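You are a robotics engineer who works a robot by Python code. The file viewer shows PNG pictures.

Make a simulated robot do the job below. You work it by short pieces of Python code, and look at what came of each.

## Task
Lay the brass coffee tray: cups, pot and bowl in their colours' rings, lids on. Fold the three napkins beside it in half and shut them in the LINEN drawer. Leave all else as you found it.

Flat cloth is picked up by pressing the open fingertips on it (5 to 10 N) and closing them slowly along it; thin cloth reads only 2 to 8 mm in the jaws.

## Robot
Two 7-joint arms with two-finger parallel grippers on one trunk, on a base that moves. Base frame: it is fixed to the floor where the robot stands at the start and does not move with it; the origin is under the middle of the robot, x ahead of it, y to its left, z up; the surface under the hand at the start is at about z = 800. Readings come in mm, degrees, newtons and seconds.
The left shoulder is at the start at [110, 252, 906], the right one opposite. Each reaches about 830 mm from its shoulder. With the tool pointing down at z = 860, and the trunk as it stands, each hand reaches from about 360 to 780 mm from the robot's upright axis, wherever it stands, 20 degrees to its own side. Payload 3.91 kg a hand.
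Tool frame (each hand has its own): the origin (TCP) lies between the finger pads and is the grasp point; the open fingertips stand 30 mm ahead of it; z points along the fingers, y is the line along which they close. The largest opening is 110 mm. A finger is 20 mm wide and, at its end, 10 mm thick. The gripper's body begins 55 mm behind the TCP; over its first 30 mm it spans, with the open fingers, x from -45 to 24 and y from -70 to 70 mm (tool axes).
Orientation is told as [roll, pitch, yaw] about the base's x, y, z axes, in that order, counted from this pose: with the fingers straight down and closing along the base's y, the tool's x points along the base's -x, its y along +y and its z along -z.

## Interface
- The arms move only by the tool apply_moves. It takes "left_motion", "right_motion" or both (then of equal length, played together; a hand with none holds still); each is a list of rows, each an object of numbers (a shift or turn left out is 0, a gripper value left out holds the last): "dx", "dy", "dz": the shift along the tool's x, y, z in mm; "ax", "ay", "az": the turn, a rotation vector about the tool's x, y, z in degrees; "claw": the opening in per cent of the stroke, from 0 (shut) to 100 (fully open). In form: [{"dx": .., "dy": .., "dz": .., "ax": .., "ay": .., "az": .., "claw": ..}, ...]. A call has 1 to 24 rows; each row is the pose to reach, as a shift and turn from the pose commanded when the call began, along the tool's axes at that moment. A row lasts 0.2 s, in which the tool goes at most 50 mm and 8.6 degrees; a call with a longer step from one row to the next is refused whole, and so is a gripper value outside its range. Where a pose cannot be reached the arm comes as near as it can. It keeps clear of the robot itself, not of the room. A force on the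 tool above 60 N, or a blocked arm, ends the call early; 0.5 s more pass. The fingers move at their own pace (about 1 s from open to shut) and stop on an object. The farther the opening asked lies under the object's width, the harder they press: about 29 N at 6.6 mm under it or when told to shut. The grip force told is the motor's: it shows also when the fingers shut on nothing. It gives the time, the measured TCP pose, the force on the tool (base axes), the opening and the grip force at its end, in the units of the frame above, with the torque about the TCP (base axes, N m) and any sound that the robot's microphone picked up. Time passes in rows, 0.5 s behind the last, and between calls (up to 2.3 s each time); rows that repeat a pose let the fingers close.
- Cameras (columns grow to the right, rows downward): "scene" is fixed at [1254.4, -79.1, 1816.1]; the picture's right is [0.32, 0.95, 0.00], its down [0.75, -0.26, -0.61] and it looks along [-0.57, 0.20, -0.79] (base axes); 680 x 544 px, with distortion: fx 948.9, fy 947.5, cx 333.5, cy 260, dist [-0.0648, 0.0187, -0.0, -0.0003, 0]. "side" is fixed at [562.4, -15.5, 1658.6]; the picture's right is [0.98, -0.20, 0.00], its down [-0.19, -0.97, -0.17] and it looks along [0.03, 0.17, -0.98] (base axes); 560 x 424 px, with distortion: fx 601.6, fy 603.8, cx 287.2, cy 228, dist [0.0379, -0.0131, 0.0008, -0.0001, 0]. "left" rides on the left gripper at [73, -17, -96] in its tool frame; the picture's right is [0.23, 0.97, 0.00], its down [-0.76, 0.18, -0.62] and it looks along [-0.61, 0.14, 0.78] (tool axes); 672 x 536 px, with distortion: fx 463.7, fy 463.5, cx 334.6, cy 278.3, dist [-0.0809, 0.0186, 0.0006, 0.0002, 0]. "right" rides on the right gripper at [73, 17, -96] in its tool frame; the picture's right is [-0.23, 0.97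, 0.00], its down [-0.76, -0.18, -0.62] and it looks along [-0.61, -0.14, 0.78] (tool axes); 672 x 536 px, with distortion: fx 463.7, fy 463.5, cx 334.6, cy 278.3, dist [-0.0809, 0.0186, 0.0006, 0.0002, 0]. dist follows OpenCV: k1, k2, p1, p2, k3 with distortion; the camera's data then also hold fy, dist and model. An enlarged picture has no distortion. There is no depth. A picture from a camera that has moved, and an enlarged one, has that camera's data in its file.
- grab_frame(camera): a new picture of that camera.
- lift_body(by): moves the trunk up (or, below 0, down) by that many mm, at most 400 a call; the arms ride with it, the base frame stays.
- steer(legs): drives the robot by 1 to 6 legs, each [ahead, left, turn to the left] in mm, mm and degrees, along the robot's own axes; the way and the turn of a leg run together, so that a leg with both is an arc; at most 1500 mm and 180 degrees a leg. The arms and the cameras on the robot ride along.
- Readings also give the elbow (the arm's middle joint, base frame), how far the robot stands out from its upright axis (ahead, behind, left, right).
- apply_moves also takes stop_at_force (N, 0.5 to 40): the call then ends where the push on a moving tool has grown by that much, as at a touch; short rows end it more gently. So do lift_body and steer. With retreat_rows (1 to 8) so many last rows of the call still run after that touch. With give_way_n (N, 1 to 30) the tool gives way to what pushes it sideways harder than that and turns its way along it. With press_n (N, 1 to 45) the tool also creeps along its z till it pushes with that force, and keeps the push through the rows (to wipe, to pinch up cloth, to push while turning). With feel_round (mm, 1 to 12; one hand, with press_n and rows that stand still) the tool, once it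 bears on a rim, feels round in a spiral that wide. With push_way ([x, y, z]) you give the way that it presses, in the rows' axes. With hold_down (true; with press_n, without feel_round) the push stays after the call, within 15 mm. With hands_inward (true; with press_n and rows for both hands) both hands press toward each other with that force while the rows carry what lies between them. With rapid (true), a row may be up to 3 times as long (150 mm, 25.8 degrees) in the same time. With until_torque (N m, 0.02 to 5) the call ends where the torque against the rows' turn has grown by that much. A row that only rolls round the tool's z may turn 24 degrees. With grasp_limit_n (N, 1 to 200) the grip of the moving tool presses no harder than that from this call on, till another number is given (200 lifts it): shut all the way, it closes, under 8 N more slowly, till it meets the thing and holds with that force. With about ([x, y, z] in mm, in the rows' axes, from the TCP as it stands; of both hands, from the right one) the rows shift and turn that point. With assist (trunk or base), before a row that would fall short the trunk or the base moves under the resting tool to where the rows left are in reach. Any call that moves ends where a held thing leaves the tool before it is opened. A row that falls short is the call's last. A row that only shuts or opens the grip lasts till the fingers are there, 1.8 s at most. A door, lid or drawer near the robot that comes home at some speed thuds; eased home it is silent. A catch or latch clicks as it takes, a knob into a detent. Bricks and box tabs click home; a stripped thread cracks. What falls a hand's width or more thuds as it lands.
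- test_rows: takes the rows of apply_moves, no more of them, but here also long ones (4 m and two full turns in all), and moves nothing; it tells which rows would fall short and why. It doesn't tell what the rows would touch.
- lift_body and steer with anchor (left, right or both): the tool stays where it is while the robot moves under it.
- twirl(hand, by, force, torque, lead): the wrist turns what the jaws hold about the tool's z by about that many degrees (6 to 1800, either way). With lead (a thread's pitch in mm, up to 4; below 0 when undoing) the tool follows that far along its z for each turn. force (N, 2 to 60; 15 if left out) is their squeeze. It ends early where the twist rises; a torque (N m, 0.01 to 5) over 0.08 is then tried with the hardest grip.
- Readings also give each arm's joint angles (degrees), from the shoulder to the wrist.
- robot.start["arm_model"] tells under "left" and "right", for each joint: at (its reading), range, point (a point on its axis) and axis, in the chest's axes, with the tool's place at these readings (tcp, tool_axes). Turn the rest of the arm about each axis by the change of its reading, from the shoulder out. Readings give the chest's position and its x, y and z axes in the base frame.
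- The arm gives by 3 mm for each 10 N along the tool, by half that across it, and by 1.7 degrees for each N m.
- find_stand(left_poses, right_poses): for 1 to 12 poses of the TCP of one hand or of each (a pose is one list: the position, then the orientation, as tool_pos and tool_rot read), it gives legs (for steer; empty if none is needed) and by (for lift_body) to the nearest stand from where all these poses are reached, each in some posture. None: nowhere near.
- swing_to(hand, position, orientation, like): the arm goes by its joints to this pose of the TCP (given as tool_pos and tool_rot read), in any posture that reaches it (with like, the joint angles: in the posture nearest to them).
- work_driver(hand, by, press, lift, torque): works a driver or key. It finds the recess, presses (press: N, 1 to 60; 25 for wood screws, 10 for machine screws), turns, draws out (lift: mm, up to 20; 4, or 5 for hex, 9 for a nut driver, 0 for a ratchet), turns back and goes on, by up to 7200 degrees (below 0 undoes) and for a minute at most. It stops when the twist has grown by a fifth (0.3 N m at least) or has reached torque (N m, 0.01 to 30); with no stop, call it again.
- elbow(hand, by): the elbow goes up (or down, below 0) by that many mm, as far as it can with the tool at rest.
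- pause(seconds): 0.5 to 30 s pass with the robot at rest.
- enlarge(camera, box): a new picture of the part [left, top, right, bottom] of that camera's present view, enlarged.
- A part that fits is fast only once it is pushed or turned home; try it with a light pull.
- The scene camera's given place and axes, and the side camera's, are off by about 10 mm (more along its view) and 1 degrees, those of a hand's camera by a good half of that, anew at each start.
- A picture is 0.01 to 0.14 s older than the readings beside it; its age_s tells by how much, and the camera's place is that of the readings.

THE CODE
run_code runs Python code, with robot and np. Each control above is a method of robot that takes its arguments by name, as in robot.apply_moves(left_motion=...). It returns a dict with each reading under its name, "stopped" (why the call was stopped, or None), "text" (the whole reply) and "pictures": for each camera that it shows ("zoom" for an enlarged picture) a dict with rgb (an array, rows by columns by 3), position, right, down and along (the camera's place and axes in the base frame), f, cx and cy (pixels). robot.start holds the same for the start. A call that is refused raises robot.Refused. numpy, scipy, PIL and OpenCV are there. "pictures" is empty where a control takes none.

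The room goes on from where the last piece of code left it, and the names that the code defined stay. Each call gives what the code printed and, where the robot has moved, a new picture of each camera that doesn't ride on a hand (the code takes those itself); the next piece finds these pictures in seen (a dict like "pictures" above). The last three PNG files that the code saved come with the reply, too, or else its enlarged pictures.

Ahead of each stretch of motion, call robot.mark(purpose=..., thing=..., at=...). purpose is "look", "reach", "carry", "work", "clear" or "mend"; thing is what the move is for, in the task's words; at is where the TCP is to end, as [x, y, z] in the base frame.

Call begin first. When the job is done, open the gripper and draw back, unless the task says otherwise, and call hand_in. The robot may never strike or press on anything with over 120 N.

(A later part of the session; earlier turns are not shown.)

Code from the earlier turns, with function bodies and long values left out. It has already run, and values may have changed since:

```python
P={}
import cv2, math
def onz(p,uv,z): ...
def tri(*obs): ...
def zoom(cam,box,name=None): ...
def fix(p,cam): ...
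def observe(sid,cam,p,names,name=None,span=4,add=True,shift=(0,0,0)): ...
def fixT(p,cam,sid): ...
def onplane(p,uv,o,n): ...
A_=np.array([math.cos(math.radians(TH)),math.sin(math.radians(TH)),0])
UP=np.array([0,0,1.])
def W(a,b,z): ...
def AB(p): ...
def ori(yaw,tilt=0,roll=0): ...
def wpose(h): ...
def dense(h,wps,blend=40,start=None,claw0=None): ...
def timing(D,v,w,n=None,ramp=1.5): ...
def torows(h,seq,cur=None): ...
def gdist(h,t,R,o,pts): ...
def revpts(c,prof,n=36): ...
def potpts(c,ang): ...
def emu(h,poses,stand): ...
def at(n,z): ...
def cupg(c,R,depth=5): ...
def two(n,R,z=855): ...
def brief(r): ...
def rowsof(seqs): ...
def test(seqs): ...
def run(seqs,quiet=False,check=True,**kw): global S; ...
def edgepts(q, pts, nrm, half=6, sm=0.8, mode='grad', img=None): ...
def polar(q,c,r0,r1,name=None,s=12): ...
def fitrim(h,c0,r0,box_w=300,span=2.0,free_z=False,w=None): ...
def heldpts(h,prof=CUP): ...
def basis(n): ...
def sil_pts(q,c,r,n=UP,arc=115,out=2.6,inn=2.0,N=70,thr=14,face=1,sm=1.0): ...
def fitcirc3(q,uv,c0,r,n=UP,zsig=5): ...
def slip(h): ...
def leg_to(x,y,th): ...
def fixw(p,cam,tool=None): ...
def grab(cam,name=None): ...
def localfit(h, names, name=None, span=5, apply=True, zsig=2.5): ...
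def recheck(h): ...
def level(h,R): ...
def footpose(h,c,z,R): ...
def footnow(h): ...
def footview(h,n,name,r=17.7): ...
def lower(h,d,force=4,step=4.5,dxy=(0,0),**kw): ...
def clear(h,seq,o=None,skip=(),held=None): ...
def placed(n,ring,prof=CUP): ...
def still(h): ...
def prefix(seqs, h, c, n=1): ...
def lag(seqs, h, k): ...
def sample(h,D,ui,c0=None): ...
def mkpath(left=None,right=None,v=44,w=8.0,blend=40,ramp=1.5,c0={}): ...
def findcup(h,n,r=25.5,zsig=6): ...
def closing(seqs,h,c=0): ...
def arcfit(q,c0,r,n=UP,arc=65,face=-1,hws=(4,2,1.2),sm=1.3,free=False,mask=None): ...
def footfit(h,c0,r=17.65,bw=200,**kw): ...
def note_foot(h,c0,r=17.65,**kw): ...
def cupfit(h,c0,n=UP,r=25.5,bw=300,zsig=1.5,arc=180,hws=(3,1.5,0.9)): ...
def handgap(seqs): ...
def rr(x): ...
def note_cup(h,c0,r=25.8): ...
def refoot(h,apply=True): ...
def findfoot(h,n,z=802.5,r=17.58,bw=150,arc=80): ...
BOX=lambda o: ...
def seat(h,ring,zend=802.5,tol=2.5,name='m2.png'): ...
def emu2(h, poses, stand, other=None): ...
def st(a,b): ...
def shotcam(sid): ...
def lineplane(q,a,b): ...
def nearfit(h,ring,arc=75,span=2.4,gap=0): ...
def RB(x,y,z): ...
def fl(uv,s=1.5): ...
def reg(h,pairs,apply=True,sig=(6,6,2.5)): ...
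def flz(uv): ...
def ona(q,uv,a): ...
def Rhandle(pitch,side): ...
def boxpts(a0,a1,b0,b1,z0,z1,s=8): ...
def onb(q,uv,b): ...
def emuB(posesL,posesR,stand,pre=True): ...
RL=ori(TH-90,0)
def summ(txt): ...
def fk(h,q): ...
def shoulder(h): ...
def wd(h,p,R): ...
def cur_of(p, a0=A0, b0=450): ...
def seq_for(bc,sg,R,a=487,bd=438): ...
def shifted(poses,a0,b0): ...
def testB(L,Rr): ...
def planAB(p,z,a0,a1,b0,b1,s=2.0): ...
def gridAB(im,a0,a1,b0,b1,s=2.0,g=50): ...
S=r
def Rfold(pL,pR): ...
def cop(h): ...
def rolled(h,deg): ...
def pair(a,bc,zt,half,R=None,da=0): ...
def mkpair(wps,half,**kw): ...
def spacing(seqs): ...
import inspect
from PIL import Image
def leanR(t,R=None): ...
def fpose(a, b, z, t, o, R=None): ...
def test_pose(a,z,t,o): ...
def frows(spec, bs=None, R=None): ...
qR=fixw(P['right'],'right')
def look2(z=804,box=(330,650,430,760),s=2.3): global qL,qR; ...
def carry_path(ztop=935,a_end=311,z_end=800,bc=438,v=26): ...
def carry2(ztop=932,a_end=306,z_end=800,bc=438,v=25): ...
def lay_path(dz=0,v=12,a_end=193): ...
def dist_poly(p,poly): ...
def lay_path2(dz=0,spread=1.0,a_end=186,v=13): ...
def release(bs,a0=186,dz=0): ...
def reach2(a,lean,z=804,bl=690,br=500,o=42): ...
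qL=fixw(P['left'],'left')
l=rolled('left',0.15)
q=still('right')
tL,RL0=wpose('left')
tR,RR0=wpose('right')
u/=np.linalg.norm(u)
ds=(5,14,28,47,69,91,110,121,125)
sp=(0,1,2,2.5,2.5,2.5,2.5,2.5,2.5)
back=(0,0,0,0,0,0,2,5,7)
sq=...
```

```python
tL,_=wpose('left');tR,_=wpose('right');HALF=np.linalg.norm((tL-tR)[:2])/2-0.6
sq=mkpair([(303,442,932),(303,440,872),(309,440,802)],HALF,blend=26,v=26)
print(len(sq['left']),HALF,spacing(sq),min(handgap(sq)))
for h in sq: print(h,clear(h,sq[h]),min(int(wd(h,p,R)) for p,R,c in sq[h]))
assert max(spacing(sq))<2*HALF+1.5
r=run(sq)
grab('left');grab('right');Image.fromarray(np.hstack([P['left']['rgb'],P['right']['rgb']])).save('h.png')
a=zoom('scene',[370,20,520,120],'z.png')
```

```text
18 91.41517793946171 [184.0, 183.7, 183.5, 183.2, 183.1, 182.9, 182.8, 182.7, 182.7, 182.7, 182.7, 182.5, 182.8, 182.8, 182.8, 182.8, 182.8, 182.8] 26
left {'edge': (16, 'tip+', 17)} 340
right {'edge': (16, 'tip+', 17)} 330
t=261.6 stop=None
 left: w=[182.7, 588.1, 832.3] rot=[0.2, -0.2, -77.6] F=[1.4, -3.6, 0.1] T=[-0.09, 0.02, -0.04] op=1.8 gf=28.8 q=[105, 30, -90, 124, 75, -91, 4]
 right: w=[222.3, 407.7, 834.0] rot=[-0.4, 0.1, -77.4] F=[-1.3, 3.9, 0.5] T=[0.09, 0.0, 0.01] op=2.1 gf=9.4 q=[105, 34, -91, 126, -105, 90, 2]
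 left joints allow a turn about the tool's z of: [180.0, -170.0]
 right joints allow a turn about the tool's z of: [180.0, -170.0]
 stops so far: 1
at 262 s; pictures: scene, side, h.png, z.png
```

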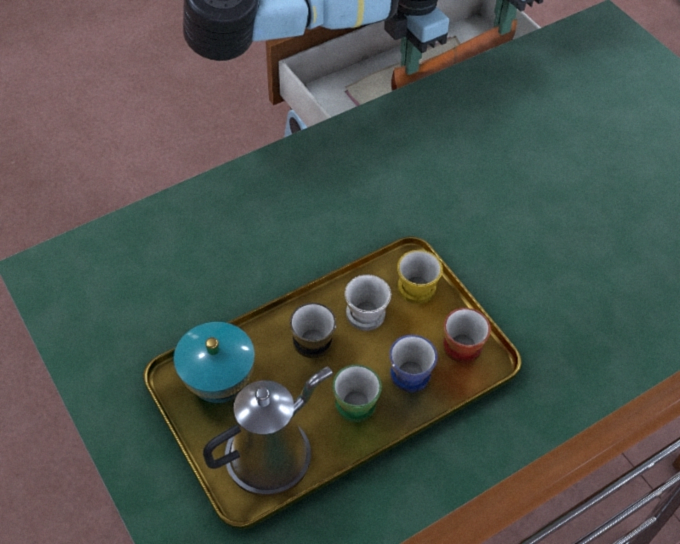

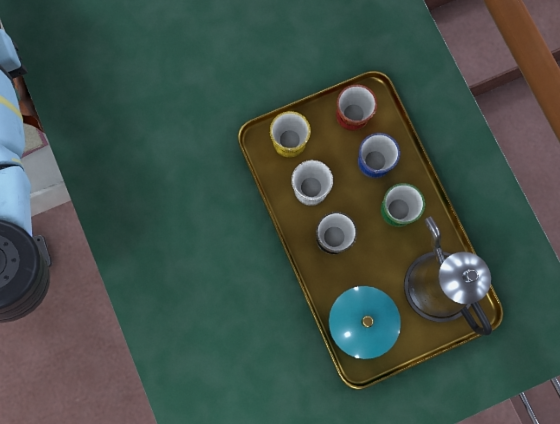

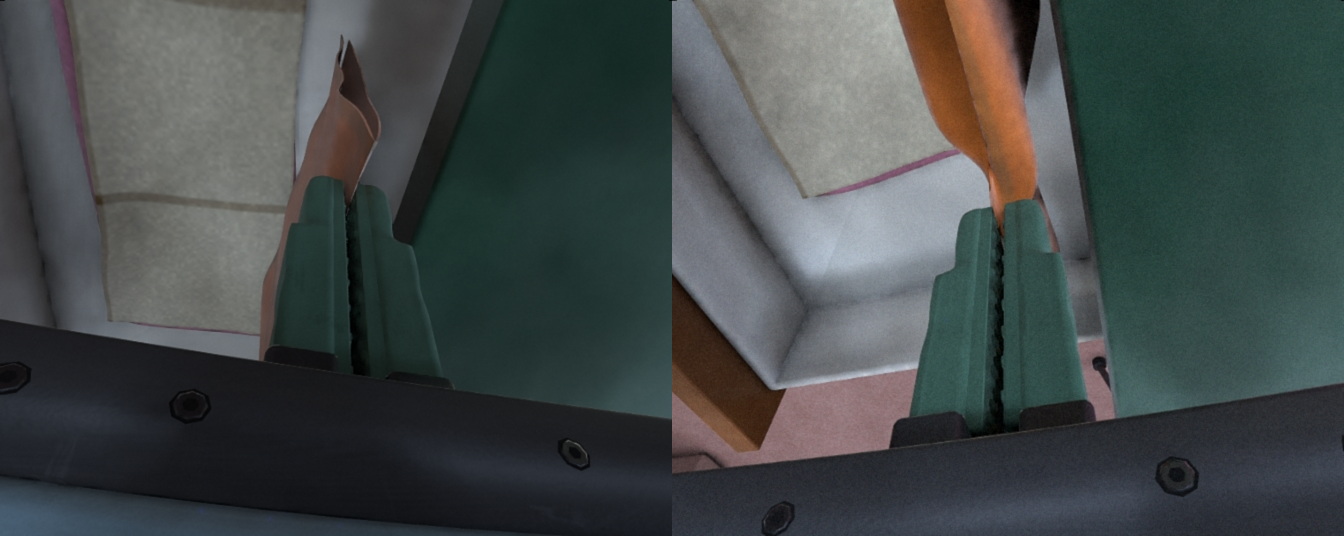

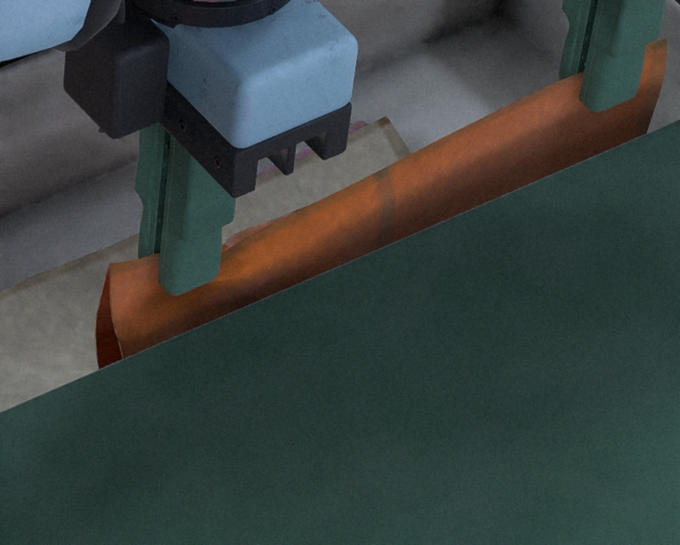

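```python
sq,bs=lay_path2(dz=4,spread=-0.7)
for h in sq: print(h,len(sq[h]),clear(h,sq[h]))
print(min(handgap(sq)))
robot.mark(purpose='carry',thing='orange napkin, folded, onto the stack in the LINEN drawer',at=[float(x) for x in sq['left'][-1][0]])
r=run(sq)
look2(z=667,box=(120,360,280,620),s=2.2)
a=zoom('scene',[330,20,490,120],'z.png')
```

```text
left 18 {'edge': (13, 'fin+', 2), 'front': (23, 'body', 14), 'floor': (16, 'tip+', 17), 'box': (39, 'body', 14)}
right 18 {'edge': (12, 'fin+', 2), 'front': (23, 'body', 14), 'floor': (16, 'tip+', 16), 'box': (39, 'body', 14)}
26
t=265.8 stop=None
 left: w=[72.1, 562.7, 704.6] rot=[-20.1, -0.1, -76.8] F=[1.5, -3.9, 0.3] T=[-0.06, -0.05, 0.01] op=1.8 gf=28.6 q=[88, 29, -100, 120, 73, -82, 3]
 right: w=[113.6, 382.8, 704.9] rot=[-19.9, 0.0, -77.2] F=[-0.6, 3.8, 1.6] T=[0.14, -0.01, -0.02] op=2.1 gf=9.0 q=[88, 32, -101, 121, -108, 80, 1]
 left joints allow a turn about the tool's z of: [180.0, -180.0]
 right joints allow a turn about the tool's z of: [190.0, -180.0]
 stops so far: 1
at 266 s; pictures: scene, side, h.png, m1.png, z.png
```

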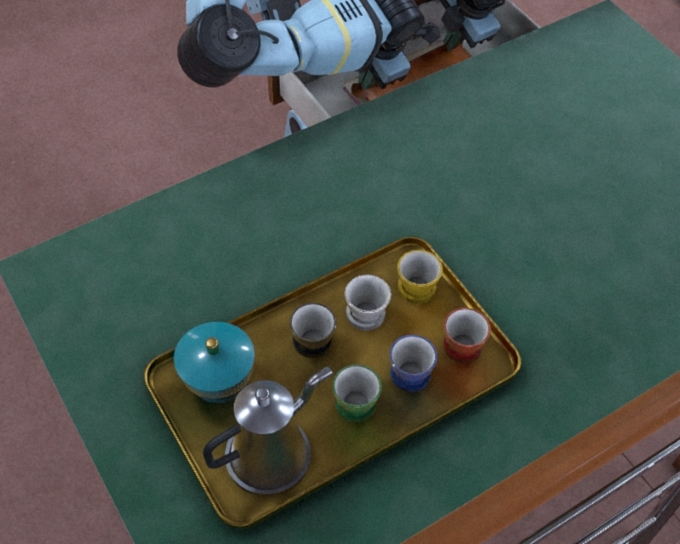

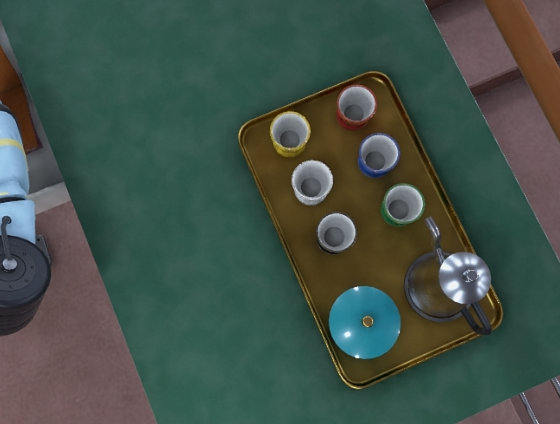

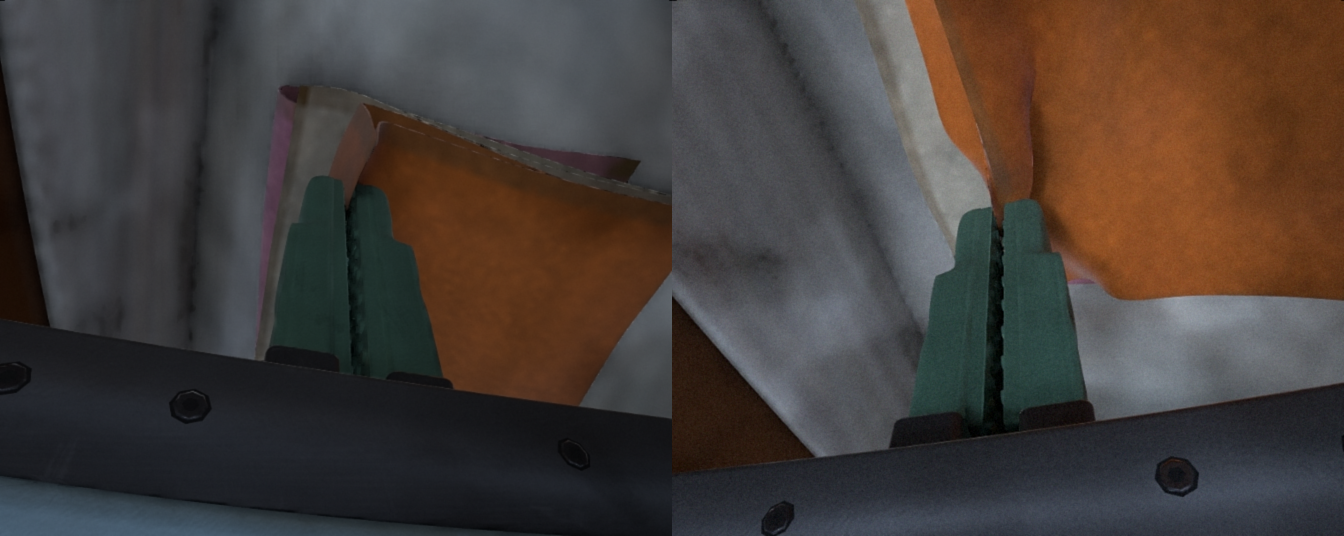

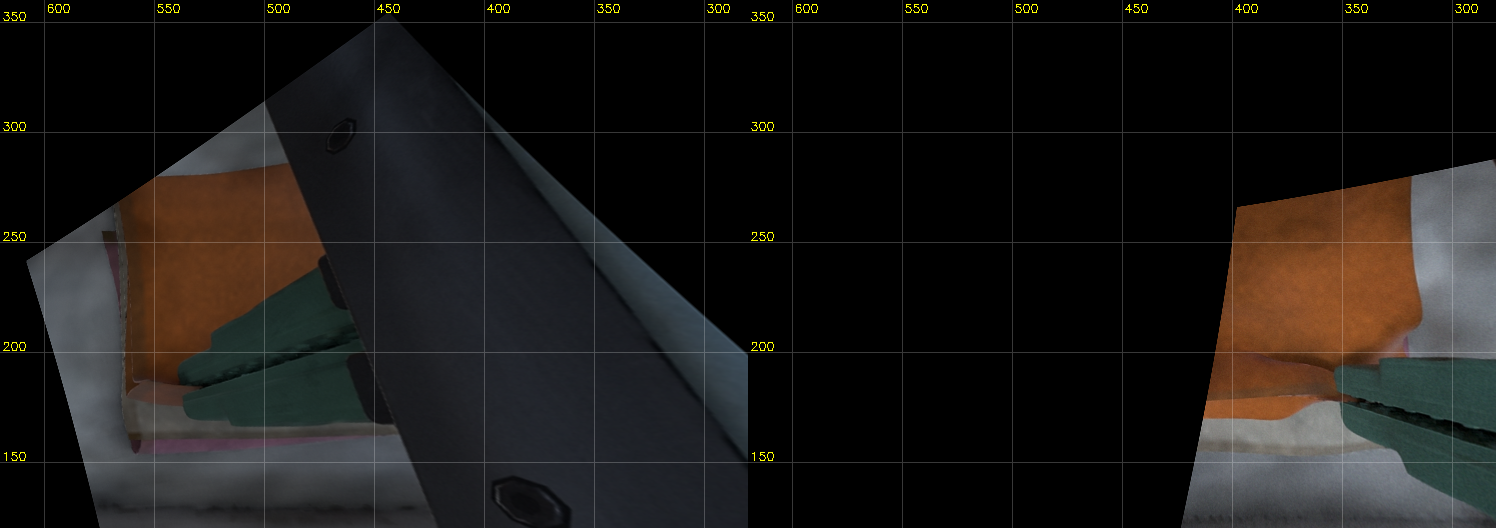

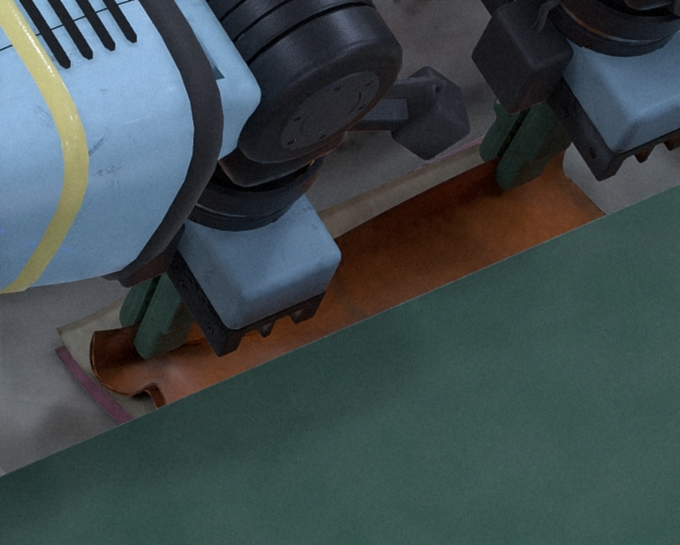

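```python
bl=AB(wpose('left')[0])[1];br=AB(wpose('right')[0])[1]
bs={'left':bl-1.5,'right':br+1.5}
pre=frows([(185,676.5,20,2,None)],bs);sq=release(bs,a0=185,dz=5);sq={h:pre[h]+sq[h] for h in sq}
for h in sq: print(h,clear(h,sq[h],o=24),[int(wd(h,p,R)) for p,R,c in sq[h]])
robot.mark(purpose='clear',thing='orange napkin',at=[float(x) for x in sq['left'][-1][0]])
r=run(sq)
look2(z=667,box=(120,360,280,620),s=2.2)
a=zoom('scene',[330,20,490,120],'z.png')
```

```text
left {'edge': (34, 'wrist', 0), 'front': (22, 'body', 4), 'floor': (13, 'tip+', 0), 'box': (15, 'tip-', 5)} [373, 371, 370, 369, 366, 362, 354, 341, 323, 304, 291]
right {'edge': (34, 'wrist', 0), 'front': (22, 'body', 4), 'floor': (13, 'tip+', 0), 'box': (15, 'tip-', 5)} [369, 367, 366, 365, 361, 358, 350, 336, 317, 296, 283]
t=268.5 stop=None
 left: w=[85.6, 564.3, 794.6] rot=[-2.3, 0.4, -77.1] F=[0.2, 0.1, 0.0] T=[0.02, 0.01, -0.04] op=23.7 gf=0.1 q=[98, 27, -97, 137, 67, -92, 20]
 right: w=[126.4, 387.1, 795.4] rot=[-1.8, -0.3, -77.4] F=[-0.6, 0.0, 0.4] T=[0.0, -0.07, 0.0] op=23.9 gf=0.1 q=[98, 32, -98, 138, -115, 91, 18]
 left joints allow a turn about the tool's z of: [200.0, -160.0]
 right joints allow a turn about the tool's z of: [170.0, -200.0]
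 stops so far: 1
at 268 s; pictures: scene, side, h.png, m1.png, z.png
```

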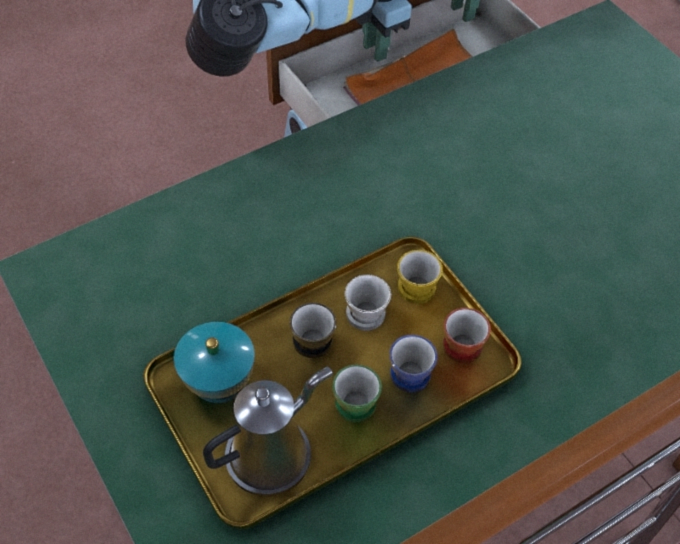

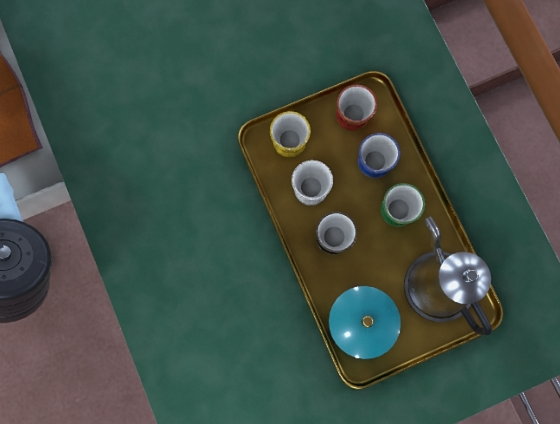

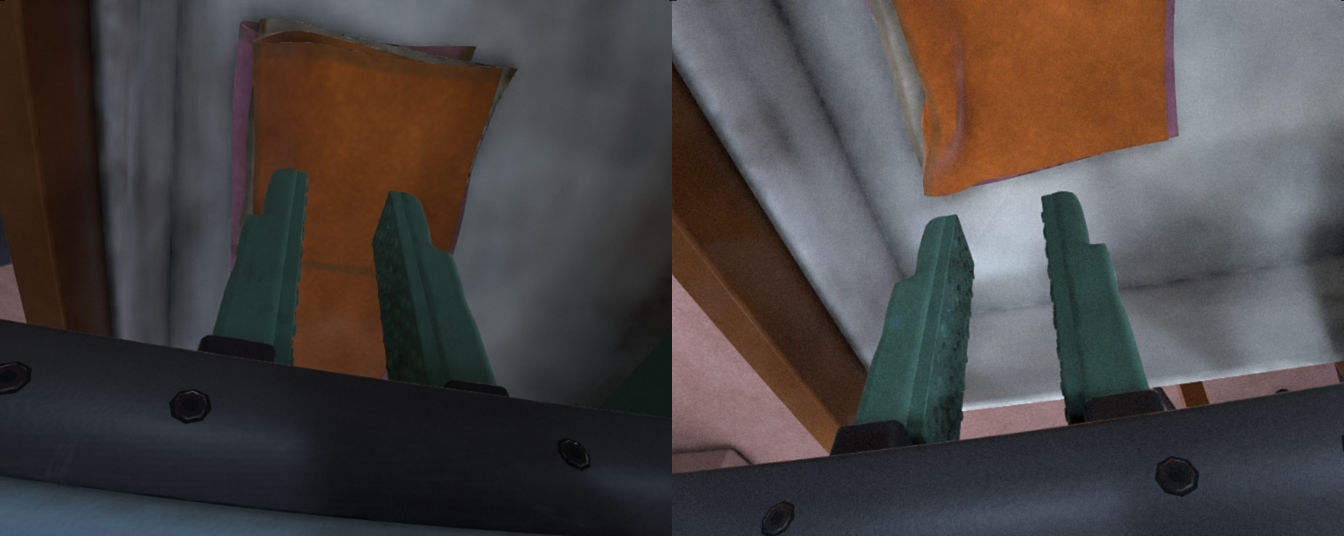

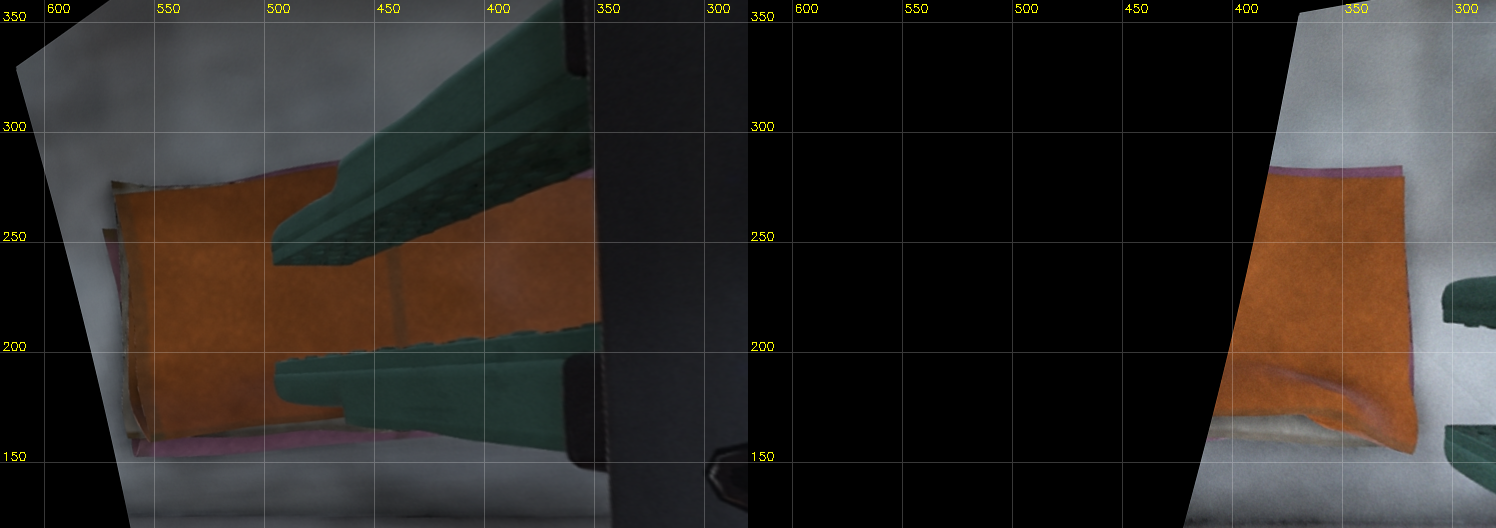

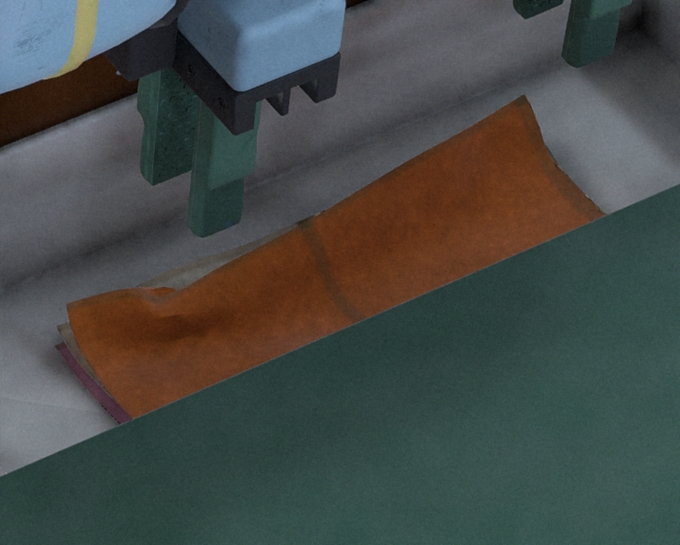

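```python
qz=fix(a,'scene')
z1=zoom('left',[225,0,385,128]);z2=zoom('left',[410,20,540,124]);z3=zoom('right',[430,90,530,170]);z4=zoom('right',[200,70,360,198])
def crop(z): return z['rgb'][:536,:672]
def br(x): return np.clip(x.astype(float)*1.7,0,255).astype(np.uint8)
Image.fromarray(np.vstack([np.hstack([br(crop(z1)),br(crop(z2))]),np.hstack([crop(z4),crop(z3)])])).save('z.png')
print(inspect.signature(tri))
print(tri((qz,(523,96)),(qL,(256,42))))
print(tri((qz,(68,304)),(qR,(252,194))))
```

```text
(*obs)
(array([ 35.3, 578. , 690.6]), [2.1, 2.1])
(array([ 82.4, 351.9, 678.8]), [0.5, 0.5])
at 268 s; pictures: z.png
```

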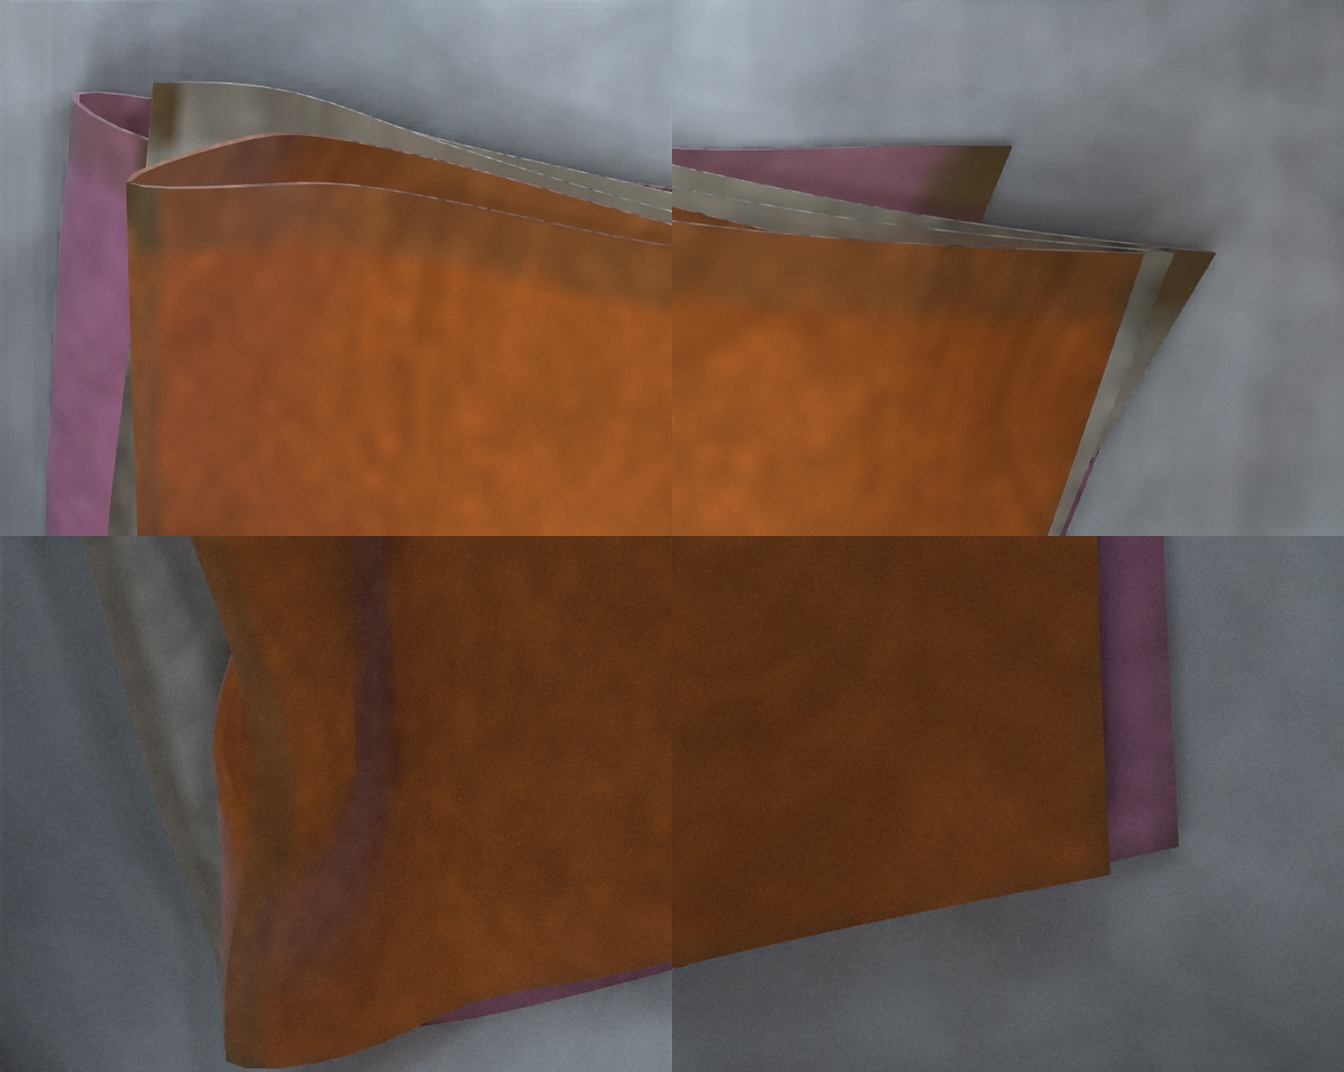

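```python
print(S['robot x, y, heading'],np.round(AB(np.array(S['robot x, y, heading'][:2]+[0]))),S['stands out'],np.round(AB(np.array(S['chest position']))),np.round(AB(np.array(S['left_elbow']))),np.round(AB(np.array(S['right_elbow']))))
a2=zoom('side',[0,40,90,190],'z.png')
```

```text
[-166.3, 430.0, 13.0] [-67. 456.   0.] [430.0, 300.0, 450.0, 470.0] [ -13.  454. 1113.] [292. 832. 987.] [279.  51. 987.]
at 268 s; pictures: z.png
```

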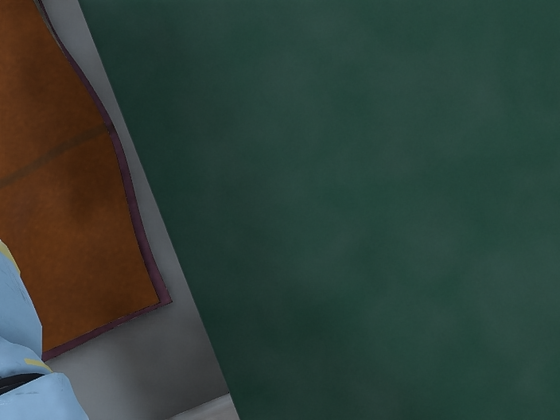

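```python
for a0 in(-290,-320,-350):
  for ln in(-35,-45):
    R=leanR(ln);b=470
    pts=[W(40,520,860),W(70,b,738)-R[:,2]*30]+[W(a,b,738)-R[:,2]*30 for a in(100,200,338)]
    seq=[(W(262,540,860),RL,None)]+[(cur_of(p,a0,452),leanR(ln/2) if i==0 else R,None) for i,p in enumerate(pts)]
    seqR=[(W(262,270,870),RL,None)]*len(seq)
    print(a0,ln,summ(test({'left':seq,'right':seqR})),[int(wd('left',p,R_)) for p,R_,c in seq],handgap({'left':seq,'right':seqR}))
R=leanR(-42)
print(clear('left',[(W(336,470,738)-R[:,2]*30,R,0)],skip=('front','box','bar','floor')),clear('left',[(W(88,470,738)-R[:,2]*30,R,0)]))
```

```text
-290 -35 ok [304, 277, 336, 352, 415, 521] [113, 93, 49, 43, 43, 75]
-290 -45 ok [304, 268, 337, 350, 407, 507] [113, 93, 71, 56, 43, 80]
-320 -35 ok [304, 300, 352, 369, 436, 546] [113, 93, 43, 43, 43, 99]
-320 -45 ok [304, 289, 350, 365, 427, 531] [113, 93, 56, 46, 43, 99]
-350 -35 ok [304, 323, 369, 388, 459, 572] [113, 93, 43, 43, 45, 125]
-350 -45 ok [304, 312, 365, 382, 448, 555] [113, 93, 46, 43, 45, 118]
{'edge': (10, 'fin+', 0)} {'front': (1, 'tip+', 0), 'box': (22, 'tip+', 0)}
at 268 s; pictures: scene, side
```

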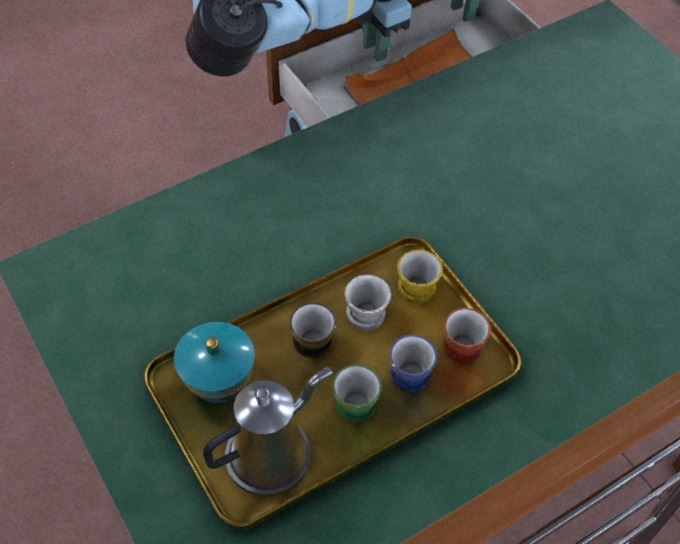

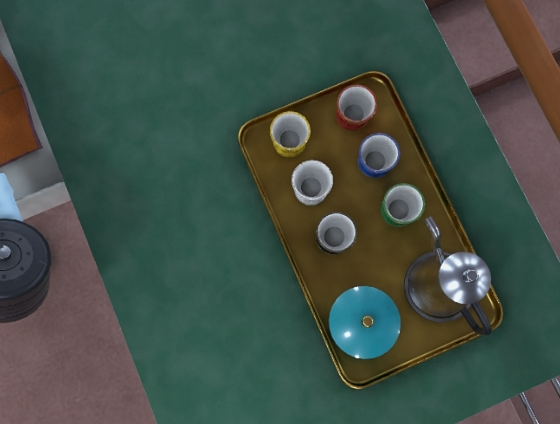

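```python
Lp=[(W(250,528,835),leanR(-3),10),(W(312,515,852),leanR(-20),0)]
Rp=[(W(248,335,838),RL,35),(W(280,280,870),RL,50)]
sq=mkpath(left=Lp,right=Rp,v=34,blend=25,c0={'left':24,'right':24})
print(len(sq['left']),handgap(sq))
for h in sq: print(h,clear(h,sq[h]),[int(wd(h,p,R)) for p,R,c in sq[h]])
assert min(wd(h,p,R) for h in sq for p,R,c in sq[h])>275
robot.mark(purpose='reach',thing='LINEN drawer front',at=[float(x) for x in W(66,470,748)])
r=run(sq,quiet=True)
leg=leg_to(*st(-333,456));print(leg)
r=robot.steer(legs=[[leg[0],0,0]]);S=r;brief(r)
print(np.round(AB(np.array(S['robot x, y, heading'][:2]+[0]))),S['robot x, y, heading'])
grab('left');grab('right');Image.fromarray(np.hstack([P['left']['rgb'],P['right']['rgb']])).save('h.png')
```

```text
6 [25, 31, 41, 57, 72, 78]
left {'edge': (25, 'tip+', 5)} [293, 296, 301, 304, 309, 311]
right {} [283, 284, 284, 284, 286, 287]
[-266.0985214650385, 0.30669217916301017, -0.1999999999999993]
t=272.4 stop=None
 left: w=[-66.6, 512.3, 851.9] rot=[20.1, 0.1, -77.6] F=[0.3, -0.1, -0.4] T=[0.04, 0.03, -0.01] op=0.0 gf=22.3 q=[109, 25, -95, 133, 57, -96, 17]
 right: w=[-45.5, 277.4, 869.4] rot=[-0.2, -0.2, -77.1] F=[-0.3, -0.2, 0.5] T=[0.02, -0.04, 0.01] op=48.4 gf=0.2 q=[108, 48, -89, 138, -100, 91, 0]
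 stops so far: 1
[-329.  452.    0.] [-420.8, 367.8, 12.7]
at 272 s; pictures: scene, side, h.png
```

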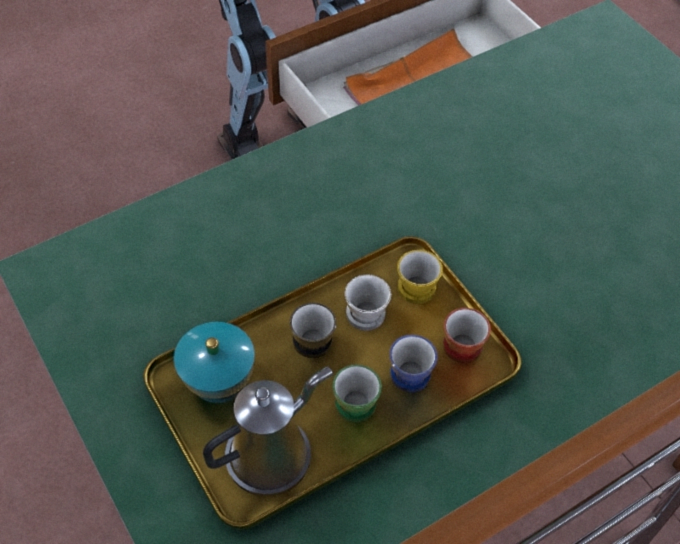

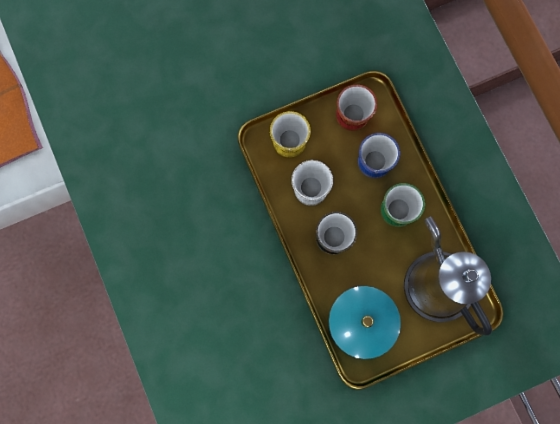

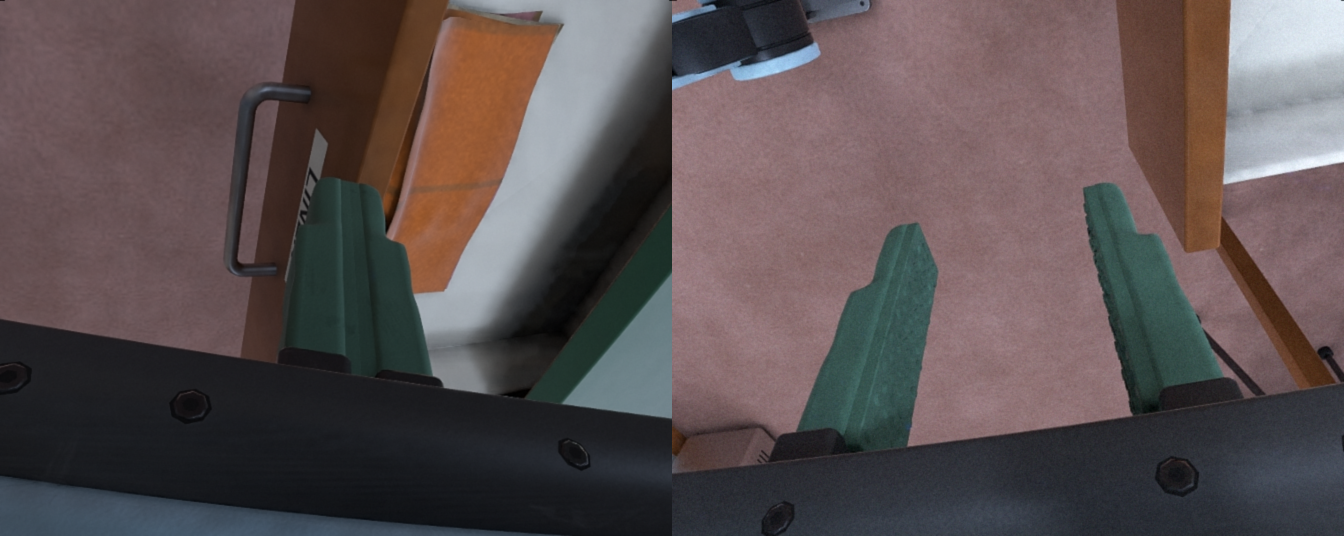

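```python
qL=fixw(P['left'],'left')
for nm,uv,z in[('bar',(245,120),688),('bar',(233,250),688),('post',(310,94),688),('post',(277,270),688),('panel top front',(408,5),770.5),('panel top front',(360,172),770.5)]: print(nm,np.round(AB(onz(qL,uv,z)))[0])
for uv in[(317,128),(328,143)]: print('label',np.round(ona(qL,uv,96)))
R=leanR(-48);b=492
tipp=lambda a,z=728:W(a,b,z)-R[:,2]*30
sq=mkpath(left=[(W(38,500,790),leanR(-38),0),(tipp(72),R,0)],v=30,blend=25,c0={'left':0})
print(len(sq['left']),clear('left',sq['left']),[int(wd('left',p,R_)) for p,R_,c in sq['left']],handgap({'left':sq['left'],'right':[still('right')]*len(sq['left'])}))
print(summ(test({'left':sq['left']+[(tipp(a),R,None) for a in(100,150,200,250,300,340)]})))
print(clear('left',[(tipp(330),R,0)],skip=('front','box','bar','floor')))
```

```text
bar [ 59. 487. 688.]
bar [ 61. 397. 688.]
post [ 94. 505. 688.]
post [ 94. 378. 688.]
panel top front [ 92. 567. 770.]
panel top front [ 92. 500. 770.]
label [[ 96. 491. 703.]]
label [[ 96. 491. 722.]]
6 {'front': (17, 'tip+', 5), 'box': (35, 'tip+', 5), 'bar': (29, 'tip-', 5)} [308, 305, 308, 321, 340, 348] [74, 70, 65, 65, 74, 80]
ok
{'edge': (23, 'fin+', 0)}
at 272 s; pictures: scene, side
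```

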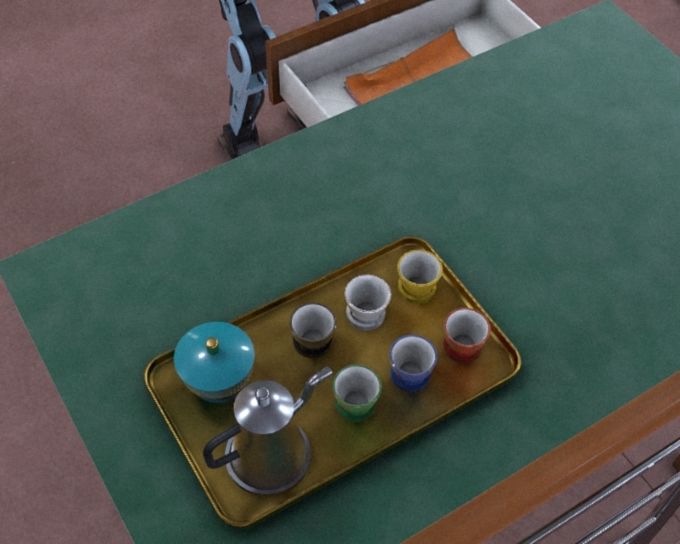

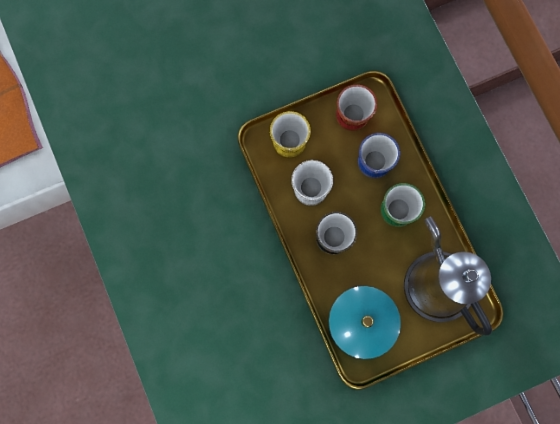

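```python
b=480;R=leanR(-48)
tipp=lambda a,z=730:W(a,b,z)-R[:,2]*30
sq=mkpath(left=[(W(38,495,790),leanR(-38),0),(tipp(74),R,0)],v=30,blend=25,c0={'left':0})
sq={'left':[(p,R_,None) for p,R_,c in sq['left']]}
r=run(sq,quiet=True)
seq=[(tipp(a),R,None) for a in(79,84,89,94,101,112,127,145,164,183,202,221,240,258,274,288,298,304)]
robot.mark(purpose='work',thing='LINEN drawer: push it shut',at=[float(x) for x in tipp(330)])
r=run({'left':seq})
t,R_=wpose('left');print('tip',np.round(AB(t+R_[:,2]*30),1))
grab('left');Image.fromarray(P['left']['rgb']).save('h.png')
```

```text
t=277.8 stop=None
 left: w=[167.3, 529.3, 751.0] rot=[47.9, -0.1, -77.6] F=[-3.8, -1.9, 2.0] T=[0.09, 0.06, 0.03] op=0.0 gf=22.5 q=[107, 12, -113, 88, 24, -66, 14]
 right: w=[-45.9, 277.2, 869.4] rot=[-0.2, -0.2, -77.1] F=[-0.5, 0.0, 0.3] T=[-0.02, -0.05, 0.0] op=48.4 gf=0.0 q=[108, 48, -89, 138, -100, 91, 0]
 left joints allow a turn about the tool's z of: [210.0, -230.0]
 stops so far: 1
tip [302.7 478.9 730.9]
at 278 s; pictures: scene, side, h.png
```

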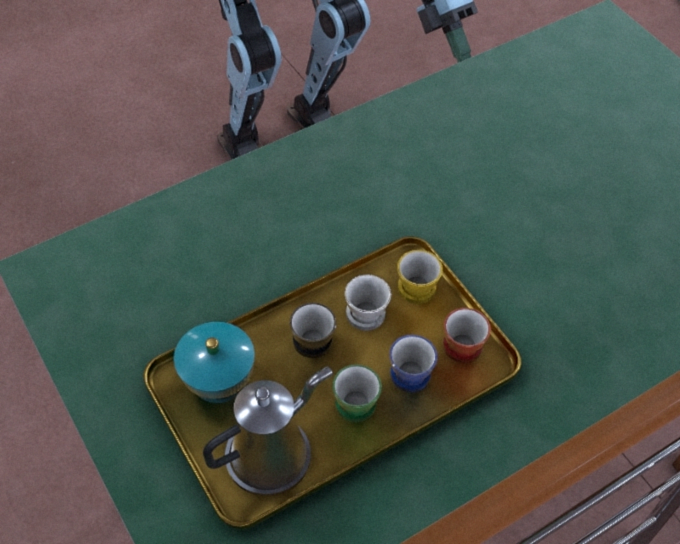

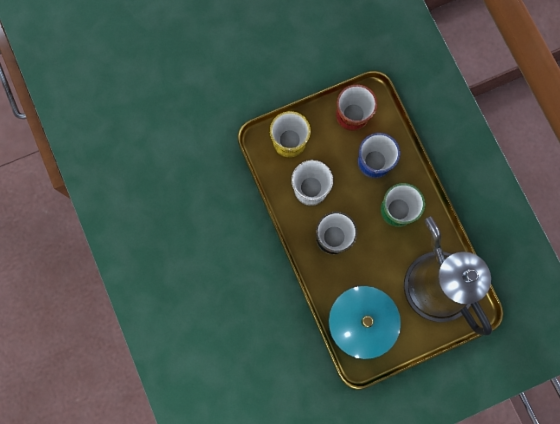

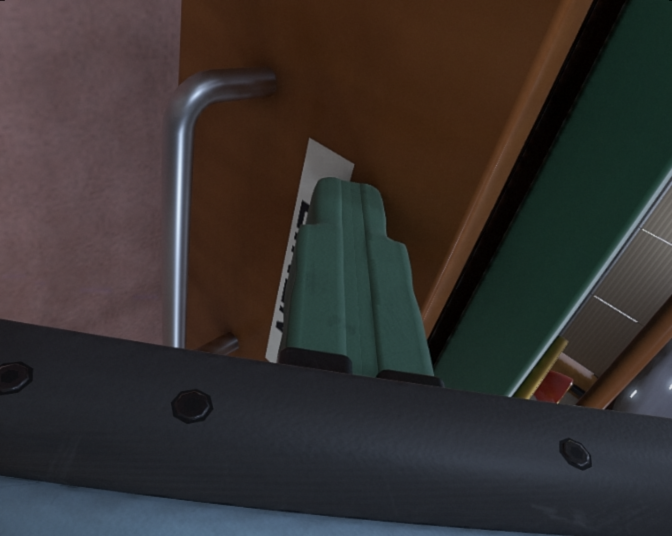

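```python
t,R_=wpose('left')
seq=[(t+A_*d,R_,None) for d in(4,9,14,18,21,23.5,26,28,30,32,34,36,38,40)]
r=run({'left':seq},stop_at_force=9)
t,R_=wpose('left');print('tip',np.round(AB(t+R_[:,2]*30),1));print([l for l in r['text'].split('\n') if 'sound' in l.lower() or 'heard' in l.lower() or 'click' in l.lower() or 'thud' in l.lower()])
grab('left');Image.fromarray(P['left']['rgb']).save('h.png')
a2=zoom('side',[0,10,140,220],'z.png')
```

```text
t=280.6 stop=stopped in row 12 (left hand): the force on the tool changed by as much as was asked; the commanded pose now lies on the row's line, as far along as the tool got
 left: w=[194.7, 535.2, 751.1] rot=[47.9, -0.1, -77.5] F=[-3.7, -1.3, 1.9] T=[0.07, 0.04, 0.03] op=0.0 gf=22.9 q=[107, 11, -113, 81, 26, -62, 11]
 right: w=[-46.0, 277.3, 869.5] rot=[-0.2, -0.2, -77.1] F=[-0.6, 0.0, 0.4] T=[-0.02, -0.07, 0.01] op=48.4 gf=0.0 q=[108, 48, -89, 138, -100, 91, -1]
 left joints allow a turn about the tool's z of: [210.0, -230.0]
 heard: thud
 stops so far: 1
tip [330.7 478.6 731. ]
['heard: thud']
at 281 s; pictures: scene, side, h.png, z.png
```

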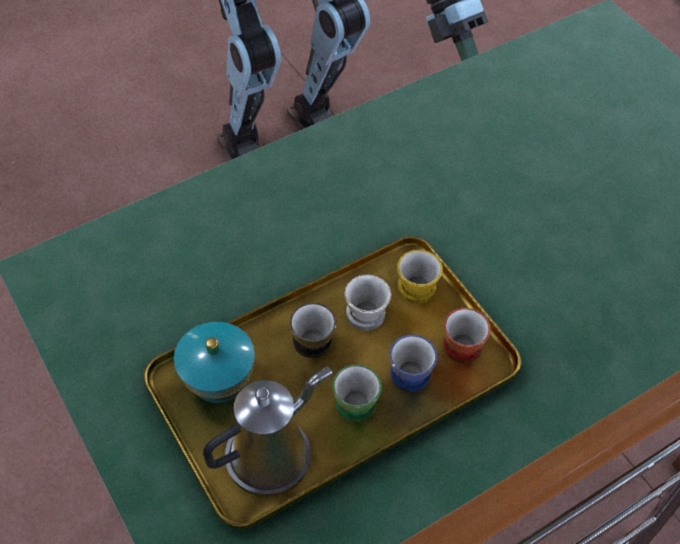

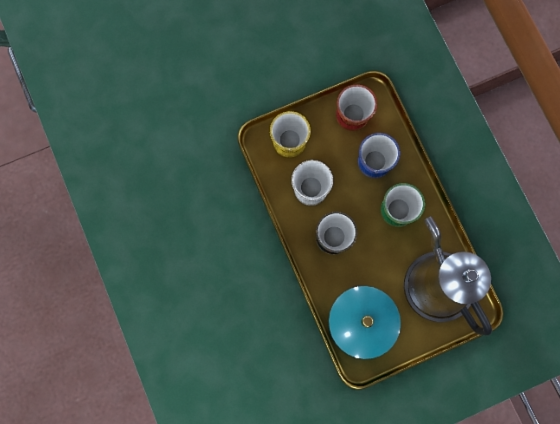

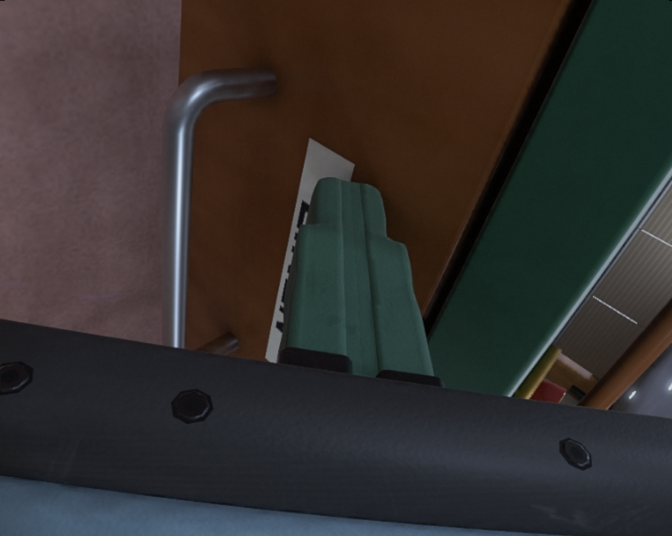

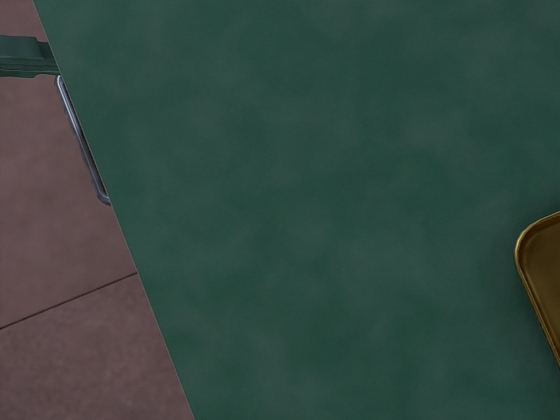

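```python
t,R_=wpose('left')
Lp=[(t-A_*35+UP*10,R_,0),(W(130,540,850),leanR(-25),100)]
tR,RR_=wpose('right')
sq=mkpath(left=Lp,v=36,blend=25,c0={'left':0})
sq['right']=[(tR,RR_,100)]*len(sq['left'])
print(len(sq['left']),[int(wd('left',p,R)) for p,R,c in sq['left']],handgap(sq),clear('left',sq['left'],skip=('front','box','bar','floor')))
robot.mark(purpose='clear',thing='LINEN drawer',at=[float(x) for x in Lp[-1][0]])
r=run(sq)
grab('left');grab('right');grab('scene');grab('side')
st0=robot.start['pictures']
Image.fromarray(np.hstack([P['left']['rgb'],P['right']['rgb']])).save('h.png')
Image.fromarray(np.hstack([st0['scene']['rgb'],P['scene']['rgb']])).save('c1.png')
A0_=cv2.resize(st0['side']['rgb'][0:200,0:150],None,fx=4,fy=4,interpolation=cv2.INTER_CUBIC);A1_=cv2.resize(P['side']['rgb'][0:200,0:150],None,fx=4,fy=4,interpolation=cv2.INTER_CUBIC)
Image.fromarray(np.hstack([A0_,A1_])).save('c2.png')
```

```text
8 [517, 489, 460, 433, 407, 382, 361, 354] [82, 62, 56, 66, 77, 88, 98, 102] {'edge': (29, 'tip+', 0)}
t=282.6 stop=None
 left: w=[7.8, 554.7, 849.8] rot=[25.2, 0.2, -77.2] F=[0.4, -0.2, 0.0] T=[0.04, 0.04, -0.02] op=100.1 gf=0.1 q=[119, 29, -105, 124, 56, -82, 10]
 right: w=[-45.7, 277.3, 869.3] rot=[-0.2, -0.1, -77.1] F=[-0.3, 0.0, 0.6] T=[-0.01, -0.03, 0.01] op=100.4 gf=0.1 q=[108, 48, -89, 138, -100, 91, 0]
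 left joints allow a turn about the tool's z of: [210.0, -200.0]
 right joints allow a turn about the tool's z of: [170.0, -170.0]
 stops so far: 1
at 283 s; pictures: scene, side, h.png, c1.png, c2.png
```

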